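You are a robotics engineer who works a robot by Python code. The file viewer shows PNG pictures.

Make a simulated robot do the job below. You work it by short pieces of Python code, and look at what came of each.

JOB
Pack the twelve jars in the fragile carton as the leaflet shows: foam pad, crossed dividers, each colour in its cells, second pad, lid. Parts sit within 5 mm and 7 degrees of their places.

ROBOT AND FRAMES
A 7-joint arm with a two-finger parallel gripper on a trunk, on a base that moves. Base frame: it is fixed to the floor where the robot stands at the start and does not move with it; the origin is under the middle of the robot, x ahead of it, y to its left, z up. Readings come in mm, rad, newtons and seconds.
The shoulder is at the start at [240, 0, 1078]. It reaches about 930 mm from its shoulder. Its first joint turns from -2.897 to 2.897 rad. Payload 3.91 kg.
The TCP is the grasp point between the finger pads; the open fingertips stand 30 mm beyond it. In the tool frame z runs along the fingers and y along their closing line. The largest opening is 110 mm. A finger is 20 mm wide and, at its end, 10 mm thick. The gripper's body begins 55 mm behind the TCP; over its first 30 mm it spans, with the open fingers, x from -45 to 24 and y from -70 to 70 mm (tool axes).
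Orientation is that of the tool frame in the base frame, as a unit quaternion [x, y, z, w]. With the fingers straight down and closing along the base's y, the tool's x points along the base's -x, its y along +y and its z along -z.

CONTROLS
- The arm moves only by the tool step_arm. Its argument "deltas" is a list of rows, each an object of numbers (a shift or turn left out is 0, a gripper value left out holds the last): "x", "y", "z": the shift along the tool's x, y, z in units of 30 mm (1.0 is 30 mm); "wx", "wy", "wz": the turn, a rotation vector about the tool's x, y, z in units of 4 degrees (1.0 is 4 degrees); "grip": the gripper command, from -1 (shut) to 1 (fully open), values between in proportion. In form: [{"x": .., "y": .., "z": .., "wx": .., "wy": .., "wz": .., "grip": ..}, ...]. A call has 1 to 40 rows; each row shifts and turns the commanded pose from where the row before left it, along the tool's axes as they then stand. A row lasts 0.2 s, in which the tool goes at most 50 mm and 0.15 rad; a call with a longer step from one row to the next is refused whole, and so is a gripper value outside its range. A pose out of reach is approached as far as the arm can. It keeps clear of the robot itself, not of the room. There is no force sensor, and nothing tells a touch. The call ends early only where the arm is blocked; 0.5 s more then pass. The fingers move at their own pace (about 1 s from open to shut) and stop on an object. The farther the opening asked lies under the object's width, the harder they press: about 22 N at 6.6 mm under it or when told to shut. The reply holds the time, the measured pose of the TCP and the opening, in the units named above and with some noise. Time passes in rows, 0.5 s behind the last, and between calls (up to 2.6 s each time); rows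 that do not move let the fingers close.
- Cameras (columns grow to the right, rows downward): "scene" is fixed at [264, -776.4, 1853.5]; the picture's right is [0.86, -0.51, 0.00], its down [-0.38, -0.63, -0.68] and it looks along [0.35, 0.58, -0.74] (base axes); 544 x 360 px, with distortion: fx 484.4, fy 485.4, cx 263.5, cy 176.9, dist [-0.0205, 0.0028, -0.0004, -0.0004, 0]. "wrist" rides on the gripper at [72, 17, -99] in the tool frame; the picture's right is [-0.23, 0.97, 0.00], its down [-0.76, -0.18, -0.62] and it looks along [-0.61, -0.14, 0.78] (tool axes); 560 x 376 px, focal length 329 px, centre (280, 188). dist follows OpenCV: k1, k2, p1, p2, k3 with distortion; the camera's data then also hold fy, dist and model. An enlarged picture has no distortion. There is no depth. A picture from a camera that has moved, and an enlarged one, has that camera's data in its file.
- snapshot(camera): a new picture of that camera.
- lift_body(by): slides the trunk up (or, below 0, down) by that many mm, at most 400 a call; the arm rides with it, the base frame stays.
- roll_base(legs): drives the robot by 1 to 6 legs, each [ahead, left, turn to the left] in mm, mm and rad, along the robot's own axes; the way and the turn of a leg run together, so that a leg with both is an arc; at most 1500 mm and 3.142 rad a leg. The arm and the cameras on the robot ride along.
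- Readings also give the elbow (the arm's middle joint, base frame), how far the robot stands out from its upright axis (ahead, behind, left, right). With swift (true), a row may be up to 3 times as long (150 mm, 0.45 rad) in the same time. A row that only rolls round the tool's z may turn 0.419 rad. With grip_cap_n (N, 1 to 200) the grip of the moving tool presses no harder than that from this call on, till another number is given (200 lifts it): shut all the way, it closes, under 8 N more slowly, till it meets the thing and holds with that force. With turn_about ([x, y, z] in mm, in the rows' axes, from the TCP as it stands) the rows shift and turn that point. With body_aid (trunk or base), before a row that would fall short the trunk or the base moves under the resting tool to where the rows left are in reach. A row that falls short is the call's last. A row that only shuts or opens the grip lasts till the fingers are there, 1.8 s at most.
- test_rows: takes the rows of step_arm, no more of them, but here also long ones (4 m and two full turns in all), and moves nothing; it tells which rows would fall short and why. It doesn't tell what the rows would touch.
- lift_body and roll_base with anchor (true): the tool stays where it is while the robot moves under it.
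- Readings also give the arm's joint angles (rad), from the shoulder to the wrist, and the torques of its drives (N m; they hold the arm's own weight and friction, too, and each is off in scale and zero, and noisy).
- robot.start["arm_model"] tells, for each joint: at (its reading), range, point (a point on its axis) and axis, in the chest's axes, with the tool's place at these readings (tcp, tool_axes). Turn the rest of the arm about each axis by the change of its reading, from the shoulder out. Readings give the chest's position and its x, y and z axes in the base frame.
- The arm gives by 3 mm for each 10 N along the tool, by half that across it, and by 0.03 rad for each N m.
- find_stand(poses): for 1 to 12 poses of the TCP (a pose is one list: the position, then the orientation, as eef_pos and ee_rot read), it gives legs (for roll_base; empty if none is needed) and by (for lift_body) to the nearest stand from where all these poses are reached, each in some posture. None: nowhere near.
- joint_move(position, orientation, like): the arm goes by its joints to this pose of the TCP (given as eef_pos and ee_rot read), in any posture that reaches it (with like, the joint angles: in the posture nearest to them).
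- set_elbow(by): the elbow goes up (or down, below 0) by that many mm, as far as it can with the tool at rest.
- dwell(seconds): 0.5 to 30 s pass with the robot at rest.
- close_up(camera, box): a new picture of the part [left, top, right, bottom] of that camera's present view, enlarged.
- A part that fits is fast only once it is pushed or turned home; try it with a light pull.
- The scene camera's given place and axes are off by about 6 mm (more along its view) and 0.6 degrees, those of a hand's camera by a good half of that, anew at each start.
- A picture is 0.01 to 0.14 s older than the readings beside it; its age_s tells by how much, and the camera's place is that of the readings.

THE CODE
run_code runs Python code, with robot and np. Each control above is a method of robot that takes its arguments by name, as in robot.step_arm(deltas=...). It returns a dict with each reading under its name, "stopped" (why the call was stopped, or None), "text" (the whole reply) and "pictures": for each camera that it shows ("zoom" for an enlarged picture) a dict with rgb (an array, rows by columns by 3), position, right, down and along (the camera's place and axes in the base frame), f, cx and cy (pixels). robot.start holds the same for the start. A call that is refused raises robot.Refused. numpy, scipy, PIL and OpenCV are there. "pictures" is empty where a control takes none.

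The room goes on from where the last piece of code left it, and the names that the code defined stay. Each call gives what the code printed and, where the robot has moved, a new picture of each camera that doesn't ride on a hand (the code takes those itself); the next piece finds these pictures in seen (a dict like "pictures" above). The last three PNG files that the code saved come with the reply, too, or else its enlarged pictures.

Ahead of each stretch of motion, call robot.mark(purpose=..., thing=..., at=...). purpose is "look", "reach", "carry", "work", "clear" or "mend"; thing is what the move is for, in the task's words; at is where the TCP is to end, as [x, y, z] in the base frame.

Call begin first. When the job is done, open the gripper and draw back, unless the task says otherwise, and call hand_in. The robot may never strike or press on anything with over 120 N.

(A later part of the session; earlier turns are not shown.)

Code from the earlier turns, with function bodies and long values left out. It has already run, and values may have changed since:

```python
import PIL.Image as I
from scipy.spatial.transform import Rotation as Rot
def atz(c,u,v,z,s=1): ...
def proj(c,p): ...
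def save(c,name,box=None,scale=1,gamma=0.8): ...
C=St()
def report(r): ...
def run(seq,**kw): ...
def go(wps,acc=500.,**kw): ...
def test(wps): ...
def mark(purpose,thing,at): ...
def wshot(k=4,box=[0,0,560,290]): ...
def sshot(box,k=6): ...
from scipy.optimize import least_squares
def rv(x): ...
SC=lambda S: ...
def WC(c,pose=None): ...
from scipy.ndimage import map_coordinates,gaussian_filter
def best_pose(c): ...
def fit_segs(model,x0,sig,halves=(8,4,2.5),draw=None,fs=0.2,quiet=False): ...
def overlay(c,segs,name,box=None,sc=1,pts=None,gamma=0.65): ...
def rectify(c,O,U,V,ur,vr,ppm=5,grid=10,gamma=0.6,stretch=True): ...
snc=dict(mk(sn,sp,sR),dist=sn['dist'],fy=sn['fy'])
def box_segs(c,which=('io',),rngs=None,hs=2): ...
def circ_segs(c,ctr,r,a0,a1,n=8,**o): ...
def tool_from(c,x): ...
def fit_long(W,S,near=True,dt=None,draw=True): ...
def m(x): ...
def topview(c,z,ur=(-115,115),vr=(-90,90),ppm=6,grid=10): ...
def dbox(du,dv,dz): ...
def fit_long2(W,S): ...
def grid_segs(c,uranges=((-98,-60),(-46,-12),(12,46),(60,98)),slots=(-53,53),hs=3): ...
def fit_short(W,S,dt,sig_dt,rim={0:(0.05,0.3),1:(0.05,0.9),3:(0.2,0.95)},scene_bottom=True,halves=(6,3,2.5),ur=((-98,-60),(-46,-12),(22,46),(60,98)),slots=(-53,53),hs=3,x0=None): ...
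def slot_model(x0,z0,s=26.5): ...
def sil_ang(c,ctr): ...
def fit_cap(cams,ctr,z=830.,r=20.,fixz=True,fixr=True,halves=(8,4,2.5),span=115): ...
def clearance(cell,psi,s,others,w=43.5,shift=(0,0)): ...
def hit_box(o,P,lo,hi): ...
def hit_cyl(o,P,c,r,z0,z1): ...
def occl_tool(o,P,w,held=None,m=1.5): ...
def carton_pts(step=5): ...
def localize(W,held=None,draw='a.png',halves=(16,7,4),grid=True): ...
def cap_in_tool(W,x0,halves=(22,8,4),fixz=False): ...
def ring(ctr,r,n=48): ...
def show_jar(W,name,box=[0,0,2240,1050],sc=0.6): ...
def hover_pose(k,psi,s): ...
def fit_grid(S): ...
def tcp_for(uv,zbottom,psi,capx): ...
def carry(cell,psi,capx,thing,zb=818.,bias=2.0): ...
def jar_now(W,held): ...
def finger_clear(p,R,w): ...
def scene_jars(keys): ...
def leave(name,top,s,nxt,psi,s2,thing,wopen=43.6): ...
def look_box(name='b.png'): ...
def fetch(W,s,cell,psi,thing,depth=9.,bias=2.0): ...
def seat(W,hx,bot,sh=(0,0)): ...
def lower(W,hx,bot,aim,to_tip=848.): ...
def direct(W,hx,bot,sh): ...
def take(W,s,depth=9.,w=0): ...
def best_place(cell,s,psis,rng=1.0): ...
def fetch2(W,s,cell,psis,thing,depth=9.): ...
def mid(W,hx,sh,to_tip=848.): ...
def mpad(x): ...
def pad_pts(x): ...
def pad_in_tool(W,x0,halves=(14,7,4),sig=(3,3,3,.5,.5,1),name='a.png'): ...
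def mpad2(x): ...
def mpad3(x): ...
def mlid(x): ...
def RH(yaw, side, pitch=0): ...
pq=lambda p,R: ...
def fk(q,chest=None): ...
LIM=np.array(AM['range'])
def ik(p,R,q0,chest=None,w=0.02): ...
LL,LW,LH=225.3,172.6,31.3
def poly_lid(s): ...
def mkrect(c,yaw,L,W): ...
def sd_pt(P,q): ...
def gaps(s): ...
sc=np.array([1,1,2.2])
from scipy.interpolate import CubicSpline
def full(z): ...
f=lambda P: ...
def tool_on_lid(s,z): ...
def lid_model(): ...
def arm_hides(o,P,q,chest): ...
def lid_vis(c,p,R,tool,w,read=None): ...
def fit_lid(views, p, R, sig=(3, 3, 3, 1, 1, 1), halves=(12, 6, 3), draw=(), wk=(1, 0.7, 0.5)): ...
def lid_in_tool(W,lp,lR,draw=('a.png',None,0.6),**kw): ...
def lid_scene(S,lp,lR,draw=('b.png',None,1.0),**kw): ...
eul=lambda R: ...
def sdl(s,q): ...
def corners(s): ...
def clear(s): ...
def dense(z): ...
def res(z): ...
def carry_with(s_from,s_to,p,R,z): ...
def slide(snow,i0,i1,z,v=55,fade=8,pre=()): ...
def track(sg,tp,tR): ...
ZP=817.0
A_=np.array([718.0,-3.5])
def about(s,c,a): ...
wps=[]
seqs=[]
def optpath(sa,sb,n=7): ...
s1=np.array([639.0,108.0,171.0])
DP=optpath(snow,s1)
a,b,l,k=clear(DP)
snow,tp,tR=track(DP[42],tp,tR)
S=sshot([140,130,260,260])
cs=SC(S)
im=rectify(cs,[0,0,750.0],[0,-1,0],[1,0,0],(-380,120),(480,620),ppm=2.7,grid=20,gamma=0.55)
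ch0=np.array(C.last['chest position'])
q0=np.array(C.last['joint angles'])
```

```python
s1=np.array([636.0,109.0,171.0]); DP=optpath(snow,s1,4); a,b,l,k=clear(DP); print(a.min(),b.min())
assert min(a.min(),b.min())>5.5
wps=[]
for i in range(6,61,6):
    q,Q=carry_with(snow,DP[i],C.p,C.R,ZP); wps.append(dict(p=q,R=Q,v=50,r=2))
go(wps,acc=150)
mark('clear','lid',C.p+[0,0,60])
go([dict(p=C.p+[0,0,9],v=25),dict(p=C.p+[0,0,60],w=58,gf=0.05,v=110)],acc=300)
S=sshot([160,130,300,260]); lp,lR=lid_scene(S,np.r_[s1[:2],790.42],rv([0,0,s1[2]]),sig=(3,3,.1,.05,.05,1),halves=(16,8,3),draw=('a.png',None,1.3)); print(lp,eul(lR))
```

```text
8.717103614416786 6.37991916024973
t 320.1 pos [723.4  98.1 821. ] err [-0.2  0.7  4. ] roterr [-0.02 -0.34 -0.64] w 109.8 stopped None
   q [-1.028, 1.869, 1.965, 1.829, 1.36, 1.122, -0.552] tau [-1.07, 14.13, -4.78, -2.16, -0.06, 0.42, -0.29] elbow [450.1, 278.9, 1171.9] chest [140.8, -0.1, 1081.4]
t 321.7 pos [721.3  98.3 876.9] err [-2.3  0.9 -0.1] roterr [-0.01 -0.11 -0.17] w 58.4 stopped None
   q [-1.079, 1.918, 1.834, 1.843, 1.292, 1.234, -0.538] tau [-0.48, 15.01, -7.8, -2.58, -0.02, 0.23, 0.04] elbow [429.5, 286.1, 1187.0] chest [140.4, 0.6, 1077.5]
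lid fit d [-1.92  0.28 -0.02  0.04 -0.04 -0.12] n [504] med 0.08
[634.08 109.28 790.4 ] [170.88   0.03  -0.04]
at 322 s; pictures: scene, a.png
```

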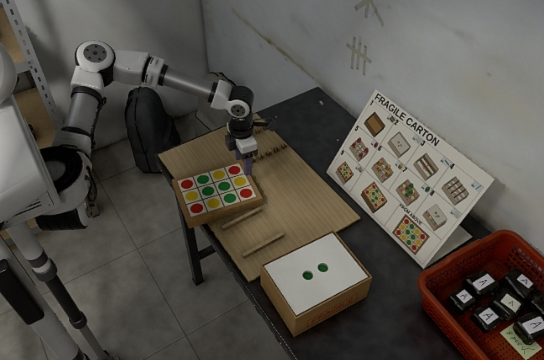

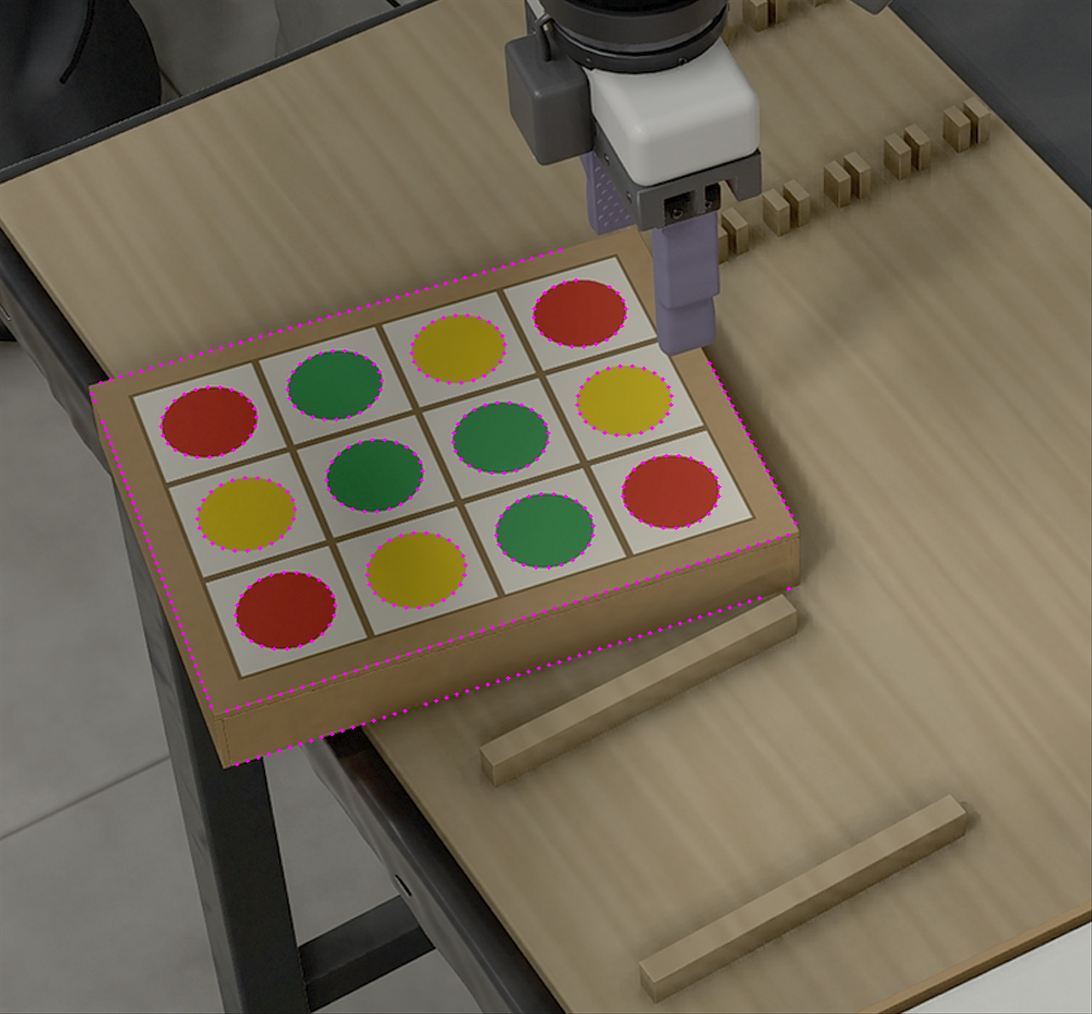

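```python
LIDP,LIDR=lp.copy(),lR.copy(); HY=eul(lR)[0]-180
hd=rv([0,0,HY])[:,0]; near=np.r_[lp[:2],790.4-LH/2]-hd*LL/2; print(near,HY)
ch=np.array(C.last['chest position'])+[-300,0,0]; q0=np.array(C.last['joint angles'])
def ik_el(p,R,q0,ch,zel):
    def res(q):
        a,B,pts,_=fk(q,ch); return np.r_[(a-p)/100,Rot.from_matrix(B@R.T).as_rotvec()*2,(pts[3][2]-zel)/1000]
    s=least_squares(res,q0,bounds=(LIM[:,0]+0.02,LIM[:,1]-0.02)); a,B,pts,_=fk(s.x,ch); return s.x,np.linalg.norm(a-p),pts
for side,qg in ((1,[-1.2,1.5,2.2,1.8,0.6,-0.8,-0.6]),(-1,[-1.2,1.5,2.2,1.8,0.6,-0.8,2.5])):
    for zel in (950,1030,1100,1150):
        q,e,pts=ik_el(near-hd*75,RH(HY,side),np.array(qg),ch,zel)
        path=np.array([fk(q0+(q-q0)*t,ch)[0]+fk(q0+(q-q0)*t,ch)[1][:,2]*30 for t in np.linspace(0,1,21)])
        q2,e2,pts2=ik_el(np.array([559,-294,832.]),RH(-2,side),q,ch,zel)
        print(side,zel,q.round(2),round(e,1),pts[3].round(),'| carton',q2.round(2),round(e2,1),pts2[3].round(),'| tip max x',path[:,0].max().round(),'min z',path[:,2].min().round())
```

```text
[522.85 127.14 774.75] -9.120000000000005
1 950 [-1.54  1.27  2.24  1.95  1.27 -0.65 -0.81] 0.0 [-23. 337. 950.] | carton [-0.23  1.24  1.89  1.56  0.4  -1.41 -0.3 ] 0.0 [276.  46. 950.] | tip max x 492.0 min z 757.0
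1 1030 [-1.31  1.51  2.42  1.95  1.16 -0.96 -0.97] 0.0 [  54.  341. 1030.] | carton [-0.11  1.49  2.15  1.56  0.15 -1.49 -0.58] 0.0 [ 299.   11. 1030.] | tip max x 504.0 min z 763.0
1 1100 [-1.17  1.63  2.55  1.95  1.08 -1.13 -1.06] 0.4 [ 100.  325. 1068.] | carton [ 0.08  1.71  2.44  1.56 -0.12 -1.49 -0.87] 0.0 [ 298.  -51. 1100.] | tip max x 509.0 min z 761.0
1 1150 [-1.17  1.63  2.55  1.95  1.07 -1.12 -1.06] 0.9 [ 100.  325. 1069.] | carton [ 0.15  1.76  2.55  1.57 -0.21 -1.47 -0.95] 0.3 [ 292.  -73. 1118.] | tip max x 508.0 min z 761.0
-1 950 [-1.55  1.27  2.24  1.95  1.27 -0.65  2.33] 0.0 [-23. 337. 950.] | carton [-0.23  1.24  1.89  1.56  0.4  -1.41  2.84] 0.0 [276.  46. 950.] | tip max x 492.0 min z 757.0
-1 1030 [-1.31  1.51  2.42  1.95  1.16 -0.96  2.17] 0.0 [  54.  341. 1030.] | carton [-0.11  1.49  2.15  1.56  0.15 -1.49  2.57] 0.0 [ 299.   11. 1030.] | tip max x 504.0 min z 763.0
-1 1100 [-1.17  1.63  2.55  1.95  1.08 -1.13  2.08] 0.4 [ 100.  325. 1068.] | carton [ 0.08  1.71  2.44  1.56 -0.12 -1.49  2.28] 0.0 [ 298.  -51. 1100.] | tip max x 509.0 min z 761.0
-1 1150 [-1.17  1.63  2.55  1.95  1.07 -1.12  2.08] 0.9 [ 100.  325. 1069.] | carton [ 0.15  1.76  2.55  1.57 -0.21 -1.47  2.19] 0.3 [ 292.  -73. 1118.] | tip max x 508.0 min z 761.0
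at 322 s; pictures: none, as the robot has not moved
```

```python
mark('reach','lid',near-hd*26)
r=robot.roll_base(legs=[[-320,0,0]]); print(r['text']); C.last=r
```

```text
t: 324.1
eef_pos: [402.9, 102.1, 877.3]
ee_rot: [0.998, -0.064, 0.002, 0.0]
gripper_width: 58.4
joint angles: [-1.079, 1.916, 1.836, 1.843, 1.293, 1.234, -0.538]
joint torques: [-0.71, 15.07, -7.87, -2.42, 0.03, 0.23, -0.01]
elbow: [111.8, 285.7, 1190.2]
trunk travel left (down, up): [-593.0, 89.0]
robot x, y, heading: [-317.5, -2.5, 0.007]
stands out: [819.0, 340.0, 364.0, 340.0]
chest position: [-178.2, 0.1, 1077.8]
chest axes: [[1.0, 0.0063, 0.0002], [-0.0063, 1.0, 0.0], [-0.0002, 0.0, 1.0]]
at 324 s; pictures: scene
```

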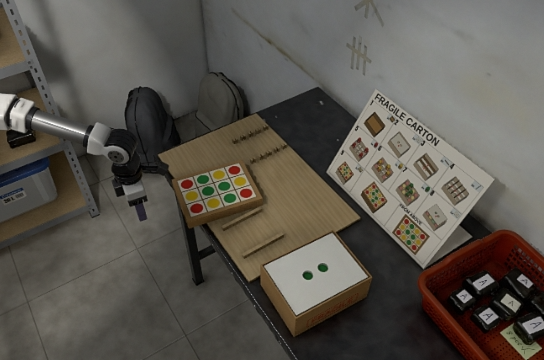

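```python
print('shelf foot',atz(snc,95,215,0),atz(snc,0,248,0))
ch=np.array(r['chest position']); q0=np.array(r['joint angles'])
pre=near-hd*80; Rg=RH(HY,1)
ql,e,pts=ik_el(pre,Rg,np.array([-1.4,1.4,2.3,1.9,1.2,-0.8,-0.9]),ch,985); print(ql,e,pts[3])
path=np.array([(lambda f:f[0]+f[1][:,2]*30)(fk(q0+(ql-q0)*t,ch)) for t in np.linspace(0,1,11)]); print(path.round())
assert path[:,0].max()<495 and atz(snc,95,215,0)[1]>600
r=robot.joint_move(position=[float(v) for v in pre],orientation=[float(v) for v in Rot.from_matrix(Rg).as_quat()],like=[float(v) for v in ql]); print(r['text'])
C.p,C.R=pre.copy(),Rg.copy(); report(r)
WG=wshot(); save(WG,'a.png',None,0.6,0.7); SG=sshot([100,130,300,260]); save(SG,'b.png',None,1.1,0.7)
```

```text
shelf foot [322.6  924.02  -0.  ] [-119.32  964.87    0.  ]
[-1.42  1.38  2.29  1.91  1.22 -0.78 -0.89] 1.1273947805812818e-10 [  0.22 340.79 985.  ]
[[404.  99. 847.]
 [418.  84. 817.]
 [433.  70. 794.]
 [447.  60. 778.]
 [461.  54. 769.]
 [474.  53. 764.]
 [483.  58. 764.]
 [489.  70. 766.]
 [490.  87. 769.]
 [485. 109. 772.]
 [473. 135. 775.]]
t: 327.2
eef_pos: [442.7, 138.9, 774.4]
ee_rot: [0.538, 0.46, 0.458, 0.538]
gripper_width: 58.4
joint angles: [-1.443, 1.346, 2.265, 1.915, 1.225, -0.735, -0.864]
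joint torques: [-1.11, 13.1, -7.71, 2.73, 0.57, -0.72, 0.03]
elbow: [-10.7, 339.1, 975.6]
trunk travel left (down, up): [-593.0, 89.0]
robot x, y, heading: [-318.0, -2.5, 0.007]
stands out: [794.0, 340.0, 409.0, 340.0]
chest position: [-177.6, -0.3, 1077.6]
chest axes: [[1.0, 0.0063, 0.0001], [-0.0063, 1.0, 0.0], [-0.0001, 0.0, 1.0]]
t 327.2 pos [442.7 138.9 774.4] err [-1.2 -0.9 -0.4] roterr [-0.11  0.12  0.06] w 58.4 stopped None
   q [-1.443, 1.346, 2.265, 1.915, 1.225, -0.735, -0.864] tau [-1.11, 13.1, -7.71, 2.73, 0.57, -0.72, 0.03] elbow [-10.7, 339.1, 975.6] chest [-177.6, -0.3, 1077.6]
at 327 s; pictures: scene, a.png, b.png
```

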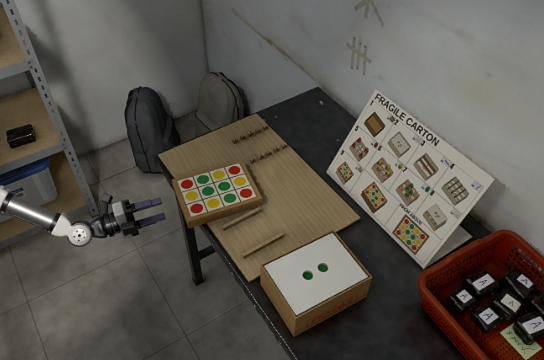

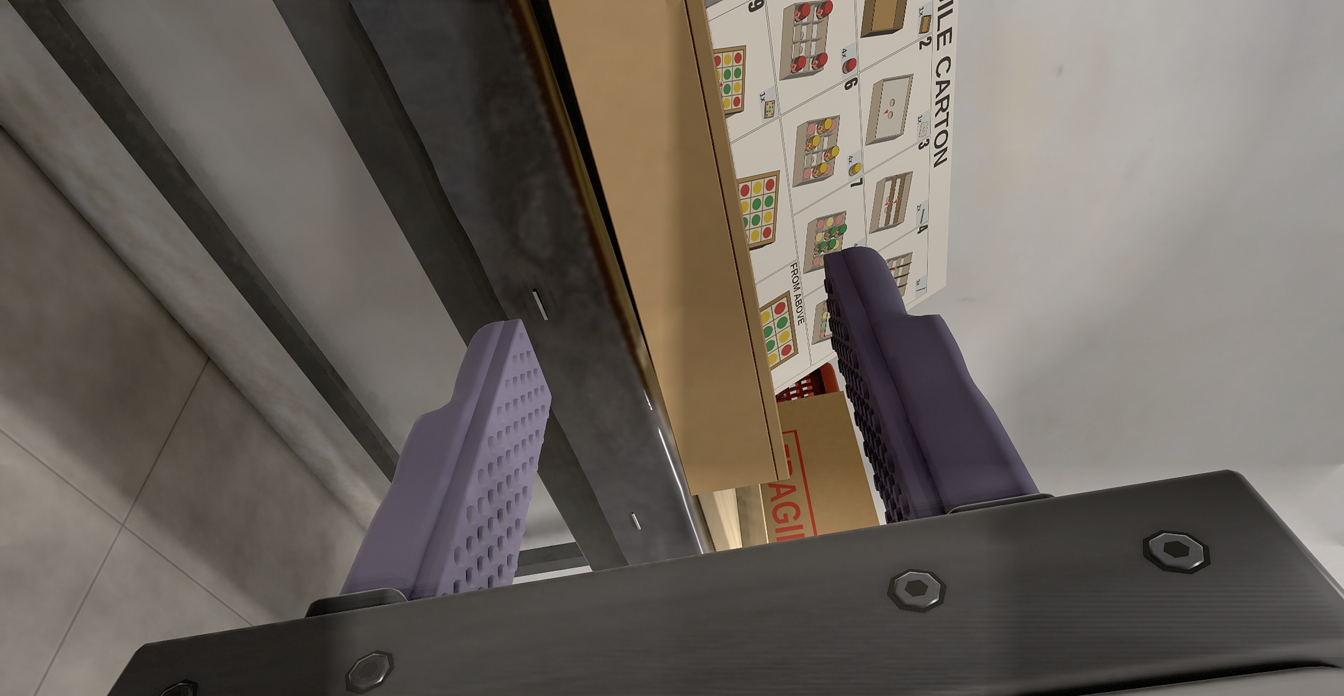

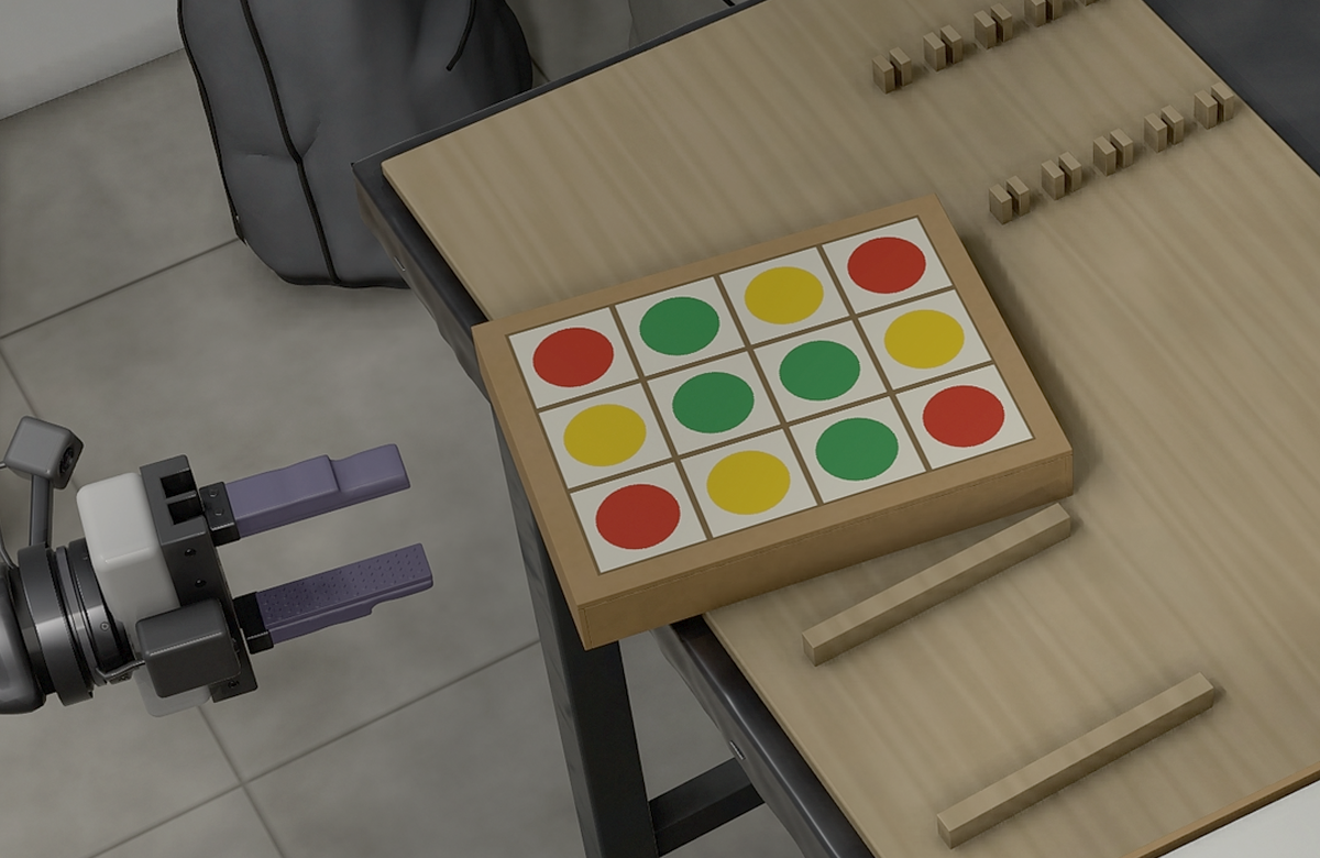

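```python
def lid_edges_near(p,R):
    # lid frame with +U pointing away from the hand
    T=lambda u,v,z:p+R@np.array([u,v,z]); u=-LL/2
    return dict(top=(T(u,-LW/2,0),T(u,LW/2,0)),bot=(T(u,-LW/2,-LH),T(u,LW/2,-LH)),cor=(T(u,-LW/2,-LH),T(u,-LW/2,0)))
def joint_fit(W,S,lp,lR,lower_tip=True,draw=True,p0=None,tipz=30.0):
    w=W['read']['gripper_width']; cs=SC(S); E=lid_edges_near(lp,lR); pb,Rb=best_pose(W) if p0 is None else p0
    def m(x):
        p,R=pb+x[:3],rv(x[3:6])@Rb; cw=WC(W,(p,R)); T=lambda a,b,c:p+R@np.array([a,b,c]); h=w/2+x[6]
        ot=R.T@(cw['position']-p); out=[]
        for k in('top','bot'):
            A,B=E[k]
            out+=[(cw,A,B,dict(rng=rg,thr=0.5,hs=2.0)) for rg in RNG[k]]
        if RNG['cor']: out+=[(cw,*E['cor'],dict(rng=RNG['cor'],thr=0.5,hs=2.0))]
        out+=[(cs,T(-10,h,-30),T(-10,h,ZU),dict(thr=0.5)),(cs,T(10,-h,-30),T(10,-h,ZL),dict(thr=0.5)),(cs,T(-9.5,h+0.5,tipz),T(-9.5,h+6,tipz),dict(thr=0.5))]
        if lower_tip: out+=[(cs,T(-8,-h,tipz),T(8,-h,tipz),dict(thr=0.5))]
        return out
    uv=proj(cs,pb+Rb@[0,0,0]).astype(int)
    x=fit_segs(m,np.zeros(7),[2,2,2,.15,.15,.15,.2],halves=(7,4,2.5),draw=[(cs,'b.png',[uv[0]-150,uv[1]-130,uv[0]+200,uv[1]+130],3.6)] if draw else None)
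    p,R=pb+x[:3],rv(x[3:6])@Rb
    if draw: overlay(WC(W,(p,R)),list(E.values()),'a.png',[600,0,1700,1000],1.0)
    nr=R.T@(lp+lR@[-LL/2,0,-LH/2]-p); print('near-face centre in tool',nr,'rot',np.degrees(Rot.from_matrix(R.T@lR@RH(0,1)).as_rotvec()),'tool err',p-C.p)
    return p,R,nr
lp,lR=lid_scene(SG,LIDP,rv([0,0,HY]),sig=(3,3,.1,.05,.05,1),halves=(6,3),draw=None); print(lp,eul(lR))
RNG=dict(top=[(0.03,0.55)],bot=[(0.03,0.55)],cor=(0.1,0.9)); ZU=ZL=26
pT,RT,nr=joint_fit(WG,SG,lp,lR)
```

```text
lid fit d [-0.02  0.04 -0.02  0.03 -0.03  0.02] n [534] med 0.06
[634.06 109.32 790.38] [-9.1  -0.02  0.03]
fit [ 0.85  2.54 -0.02 -0.21 -0.15 -0.14  0.61] | seg med [(-0.24, 23), (0.31, 24), (0.01, 23), (0.06, 24), (-0.04, 24), (0.03, 24), (-0.03, 24)]
near-face centre in tool [-1.47  0.91 79.71] rot [0.02 0.15 0.3 ] tool err [ 0.54  1.58 -1.04]
at 327 s; pictures: b.png, a.png
```

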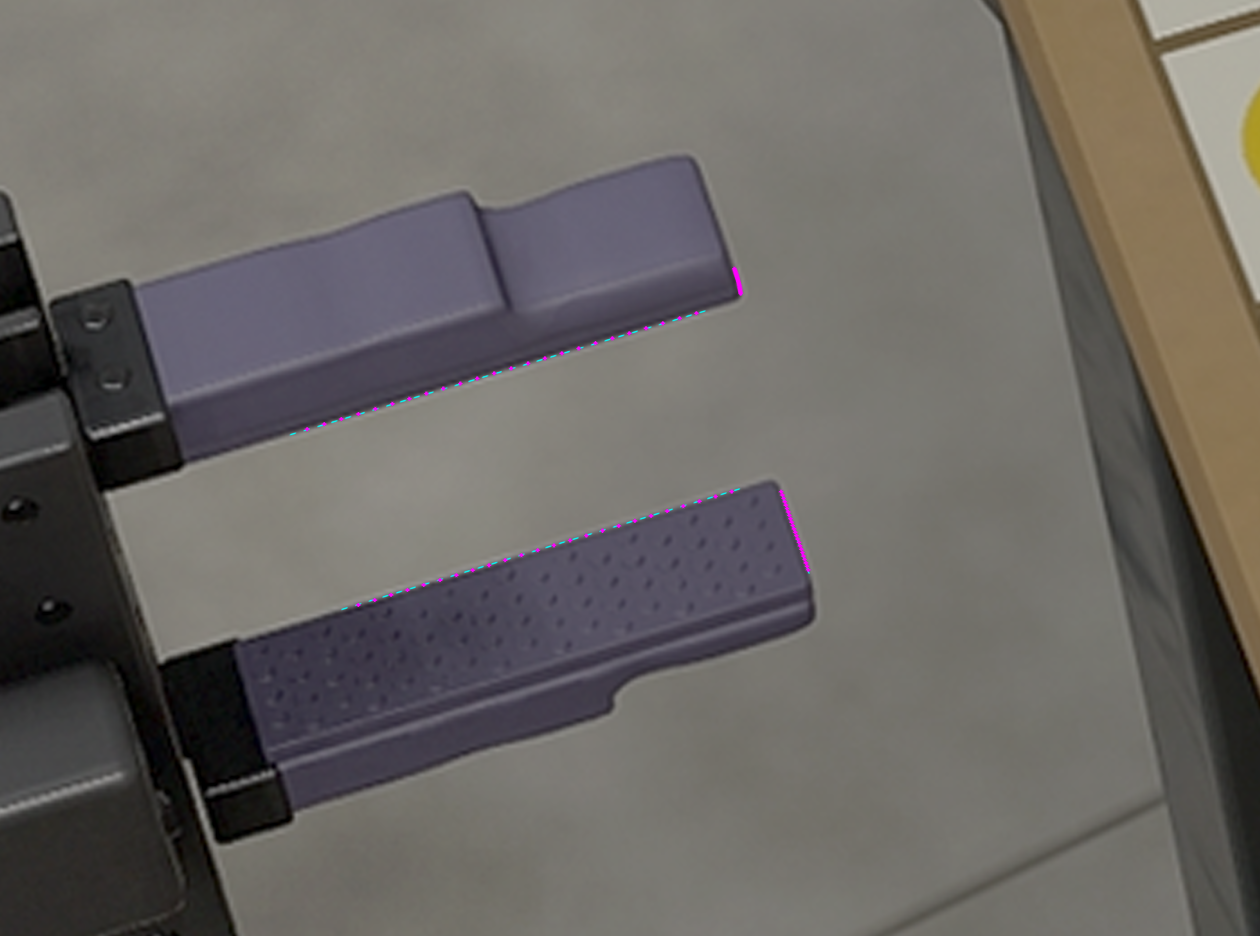

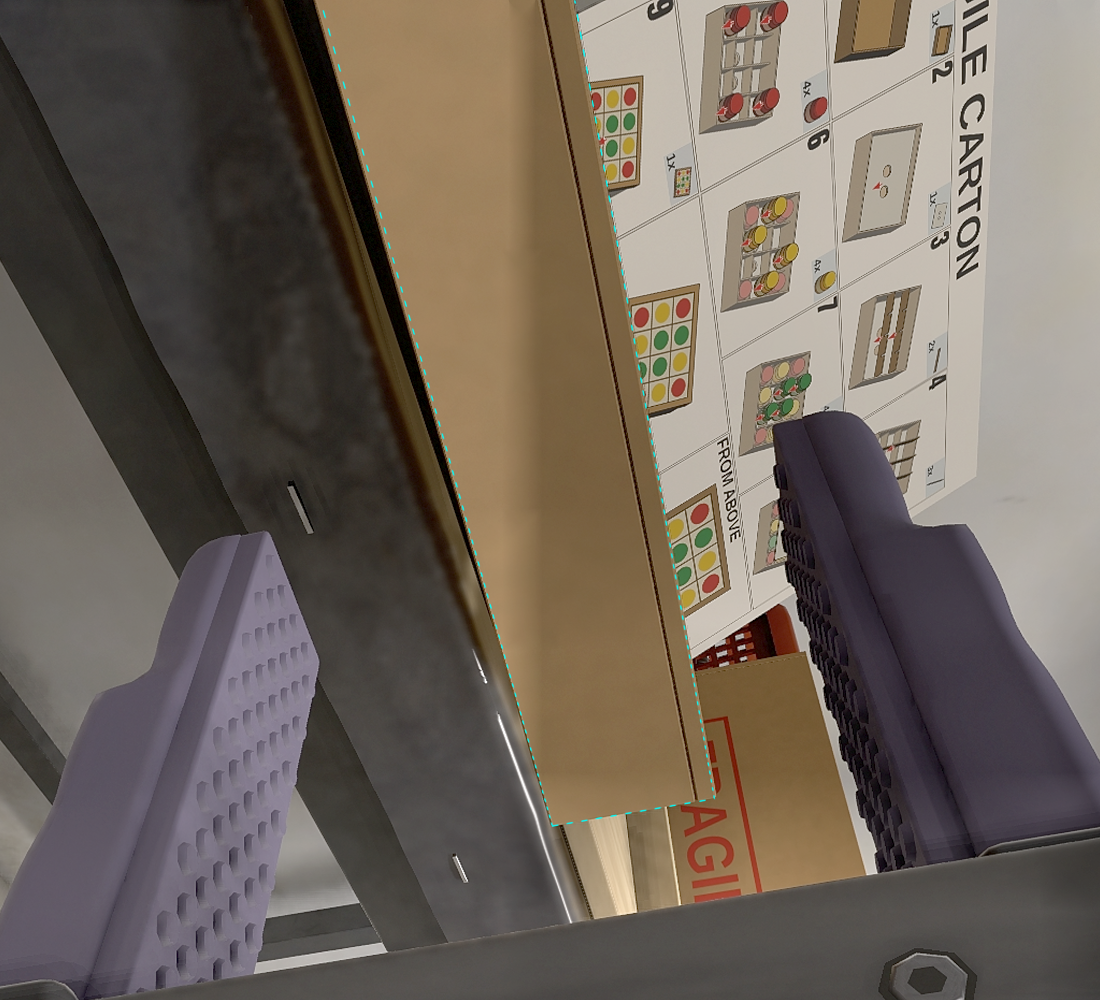

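```python
cw=WC(WG,(pT,RT)); O=lp+lR@[-LL/2,0,0]
i1=rectify(cw,O,-lR[:,1],lR[:,2],(-10,95),(-38,6),ppm=12,grid=5,gamma=0.7)
cs=SC(SG); O2=lp+lR@[0,-LW/2,0]
i2=rectify(cs,O2,lR[:,0],lR[:,2],(-120,-67.5),(-38,6),ppm=12,grid=5,gamma=0.7); i3=rectify(cs,O2,lR[:,0],lR[:,2],(67.5,120),(-38,6),ppm=12,grid=5,gamma=0.7)
I.fromarray(np.vstack([i1,np.hstack([i2,i3])])).save('a.png')
def profile(c,O,U,V,ur,vs):
    u=np.arange(ur[0],ur[1],0.05); P=O+u[None,:,None]*U+np.array(vs)[:,None,None]*V; uv=proj(c,P); g=c['rgb'].mean(2)
    return u,map_coordinates(g,[uv[...,1],uv[...,0]],order=3).mean(0)
u,g=profile(cw,O,lR[:,2],-lR[:,1],(-6,1.5),np.arange(-10,30,0.5)); print('top seam',u[np.argmin(g[:120])],'edge',u[np.argmax(abs(np.gradient(g))*(u>-1.5))])
for sg in (-1,1):
    u,g=profile(cs,O2,sg*lR[:,0],lR[:,2],(106,116),np.arange(-28,-6,0.5)); print(sg,'seam',u[np.argmin(g[:95])],'edge',u[np.argmax(abs(np.gradient(g))*(u>111.3))])
```

```text
top seam -3.750000000000008 edge 0.14999999999997815
-1 seam 110.14999999999976 edge 112.79999999999961
1 seam 109.09999999999982 edge 112.29999999999964
at 327 s; pictures: a.png
```

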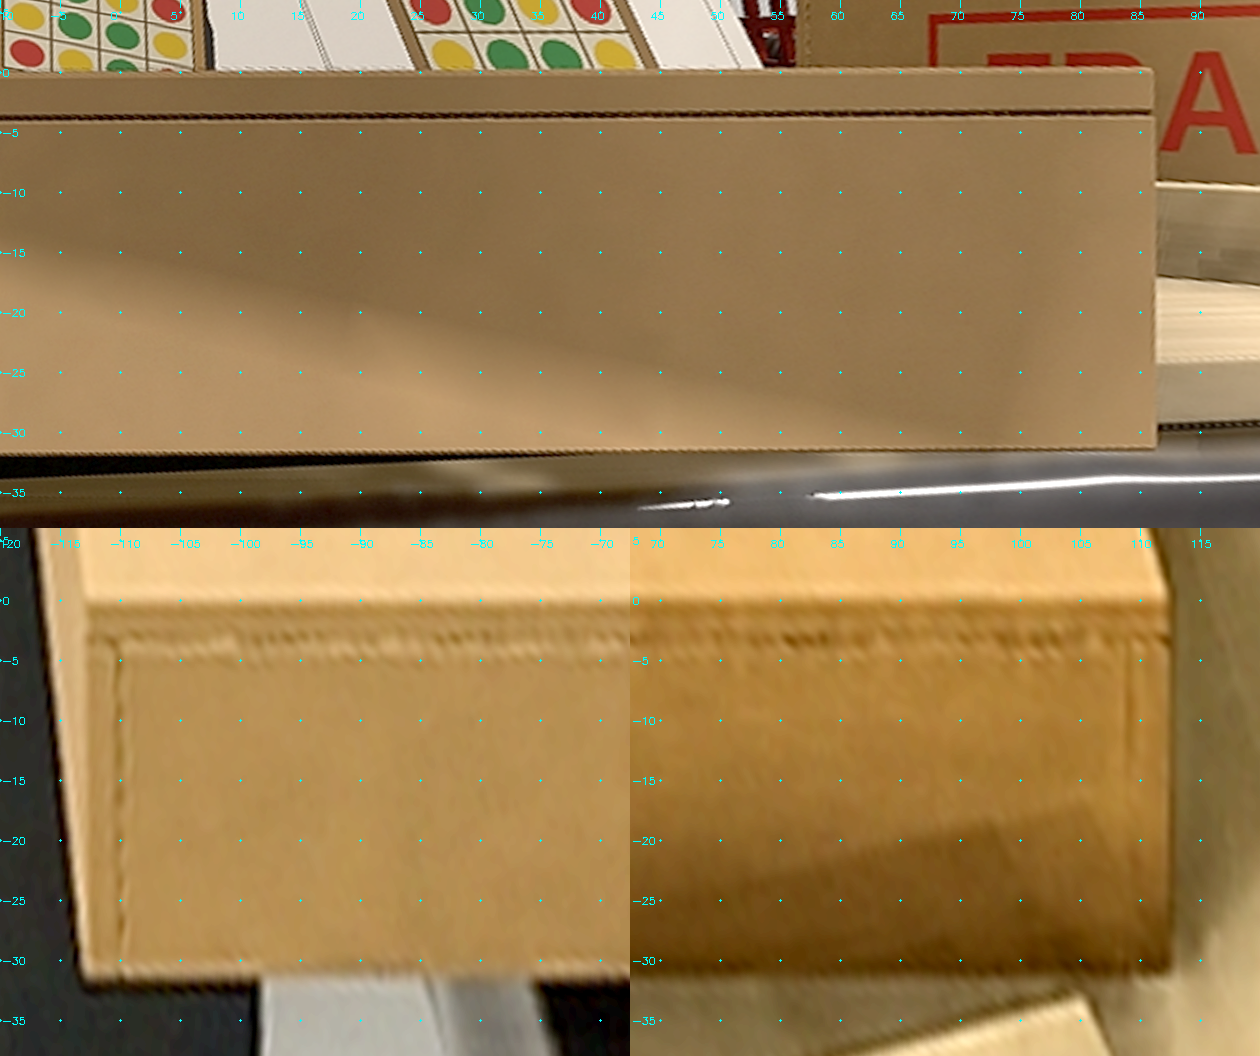

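```python
LH=31.9; LP,LT,LN,LK=lid_model(); lp=lp+[0,0,0.15]
Rn=C.R@rv([0,0.1,0.25]); tgt=C.p+C.R@np.array([-1.3,0.8,nr[2]-26.6])
test([dict(p=tgt,R=Rn),dict(p=tgt+[0,0,110]),dict(p=np.array([535,-80,885.]),R=RH(-5,1,2)),dict(p=np.array([559,-294,885.]),R=RH(-2,1,4)),dict(p=np.array([559,-294,832.]),R=RH(-2,1)),dict(p=np.array([520,-294,832.]))])
go([dict(p=tgt-hd*12,R=Rn,v=70,r=3),dict(p=tgt,v=22)],acc=200)
WG=wshot(); SG=sshot([100,130,300,260]); save(WG,'c.png',None,0.6,0.7)
RNG=dict(top=[(0.03,0.7)],bot=[(0.45,0.7)],cor=None); ZU=22; ZL=10
pT,RT,nr=joint_fit(WG,SG,lp,lR,lower_tip=False)
```

```text
every row is in reach
t 329.0 pos [496.6 129.8 774.5] err [ 0.5 -0.3 -1. ] roterr [ 0.21  0.   -0.04] w 58.4 stopped None
   q [-1.318, 1.316, 2.192, 1.789, 1.168, -0.707, -0.86] tau [-0.59, 13.72, -8.05, 2.33, 0.6, -0.57, 0.0] elbow [33.7, 327.1, 966.5] chest [-177.5, -0.3, 1077.5]
fit [-0.66  0.95  0.08 -0.16 -0.08 -0.02  0.79] | seg med [(-0.39, 20), (0.07, 24), (0.06, 24), (-0.06, 24), (-0.0, 24)]
near-face centre in tool [ 0.13  0.23 27.37] rot [ 0.05  0.01 -0.27] tool err [-0.3   1.23 -1.28]
at 329 s; pictures: scene, c.png, b.png, a.png
```

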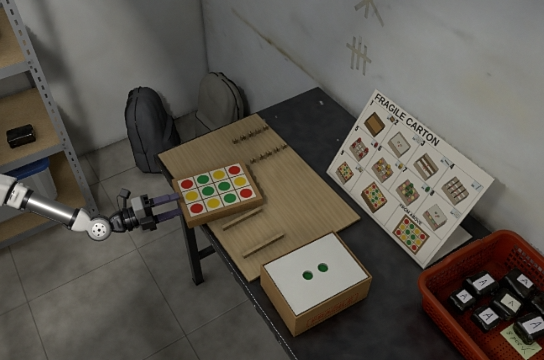

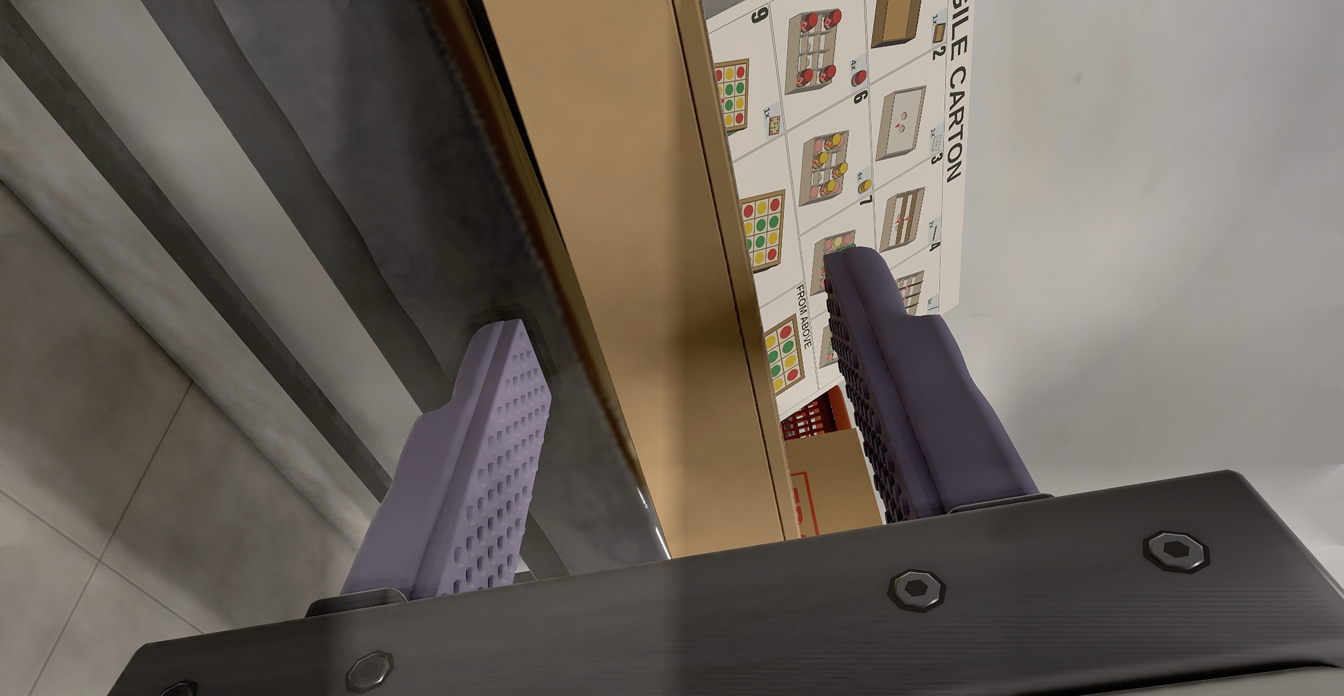

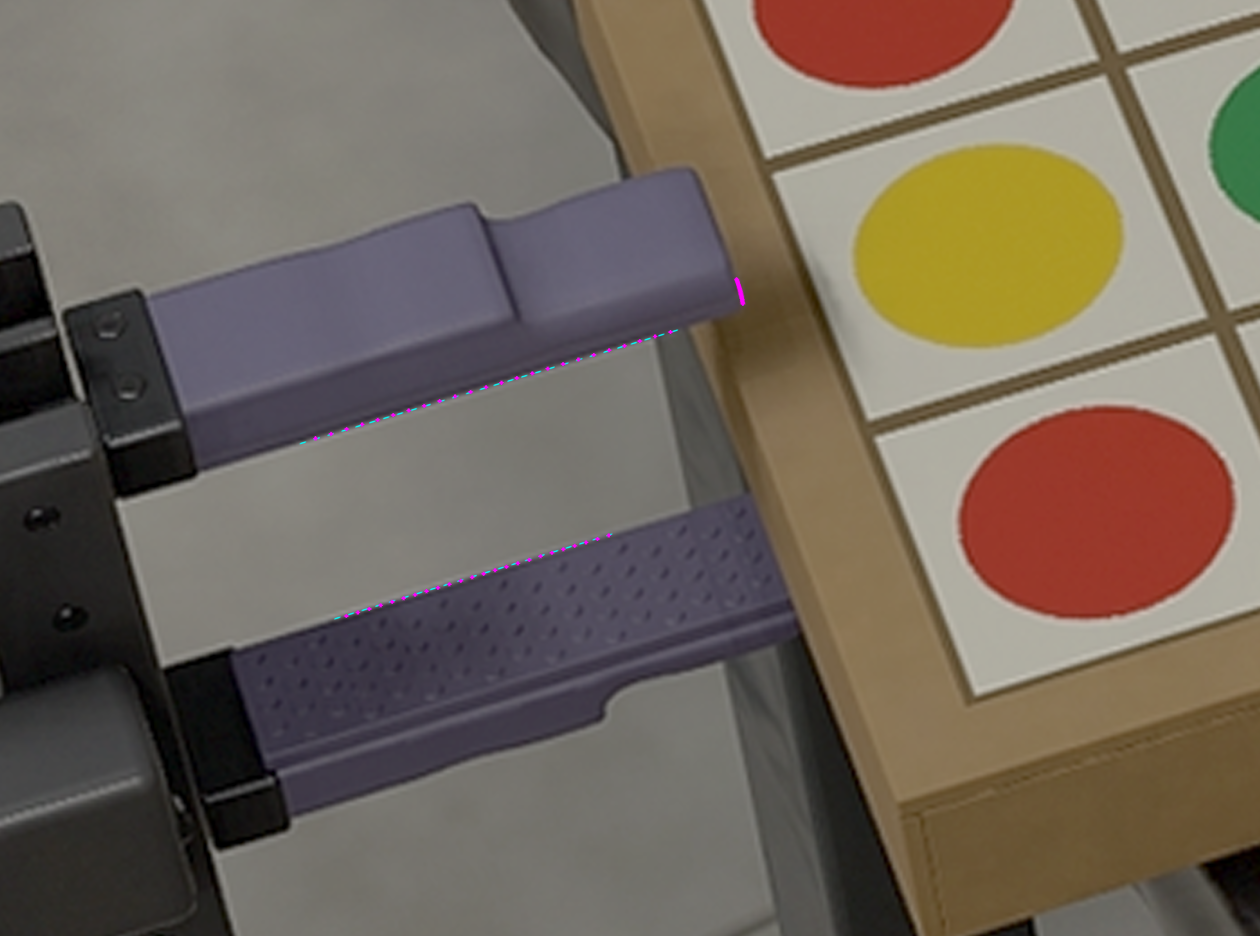

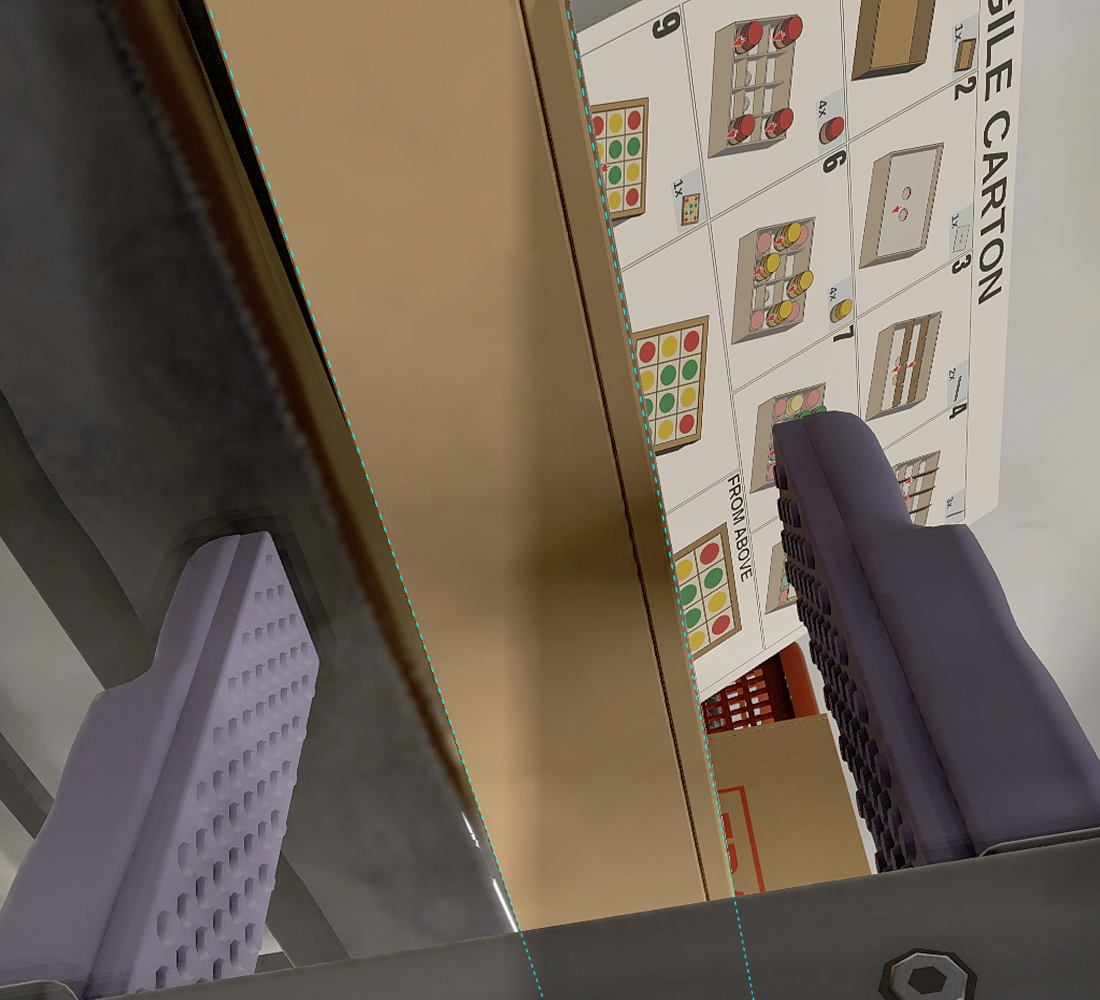

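```python
tgt=C.p+C.R@np.array([0,0.2,1.3])
r=run([(tgt,C.R,C.w),(tgt,C.R,C.w),(tgt,C.R,C.w),(tgt,C.R,0)])
WG=wshot(); SG=sshot([100,130,300,260]); save(WG,'c.png',None,0.6,0.7)
lp,lR=lid_scene(SG,lp,lR,sig=(3,3,.3,.3,.3,1),halves=(6,3),draw=None); print(lp,eul(lR))
RNG=dict(top=[(0.62,0.7)],bot=[(0.58,0.7)],cor=None); ZU=22; ZL=5
pT,RT,nr=joint_fit(WG,SG,lp,lR,lower_tip=False)
```

```text
t 330.7 pos [497.4 131.2 776.1] err [0.  1.3 0.3] roterr [ 0.14 -0.16 -0.1 ] w 30.9 stopped None
   q [-1.314, 1.316, 2.189, 1.787, 1.166, -0.705, -0.86] tau [-0.77, 13.94, -7.98, 2.45, 0.54, -0.65, 0.02] elbow [34.2, 327.2, 965.3] chest [-177.6, -0.3, 1077.5]
lid fit d [ 0.38  0.64 -0.38  0.07  0.2  -0.03] n [525] med 0.05
[634.44 109.96 790.15] [-9.13  0.19  0.07]
fit [ 0.91  1.77 -0.96 -0.3  -0.07 -0.04  0.85] | seg med [(-0.15, 24), (0.21, 24), (0.07, 24), (-0.07, 24), (0.01, 24)]
near-face centre in tool [-0.26  0.12 25.25] rot [ 0.4   0.06 -0.06] tool err [ 0.9   2.25 -1.39]
at 331 s; pictures: scene, c.png, b.png, a.png
```

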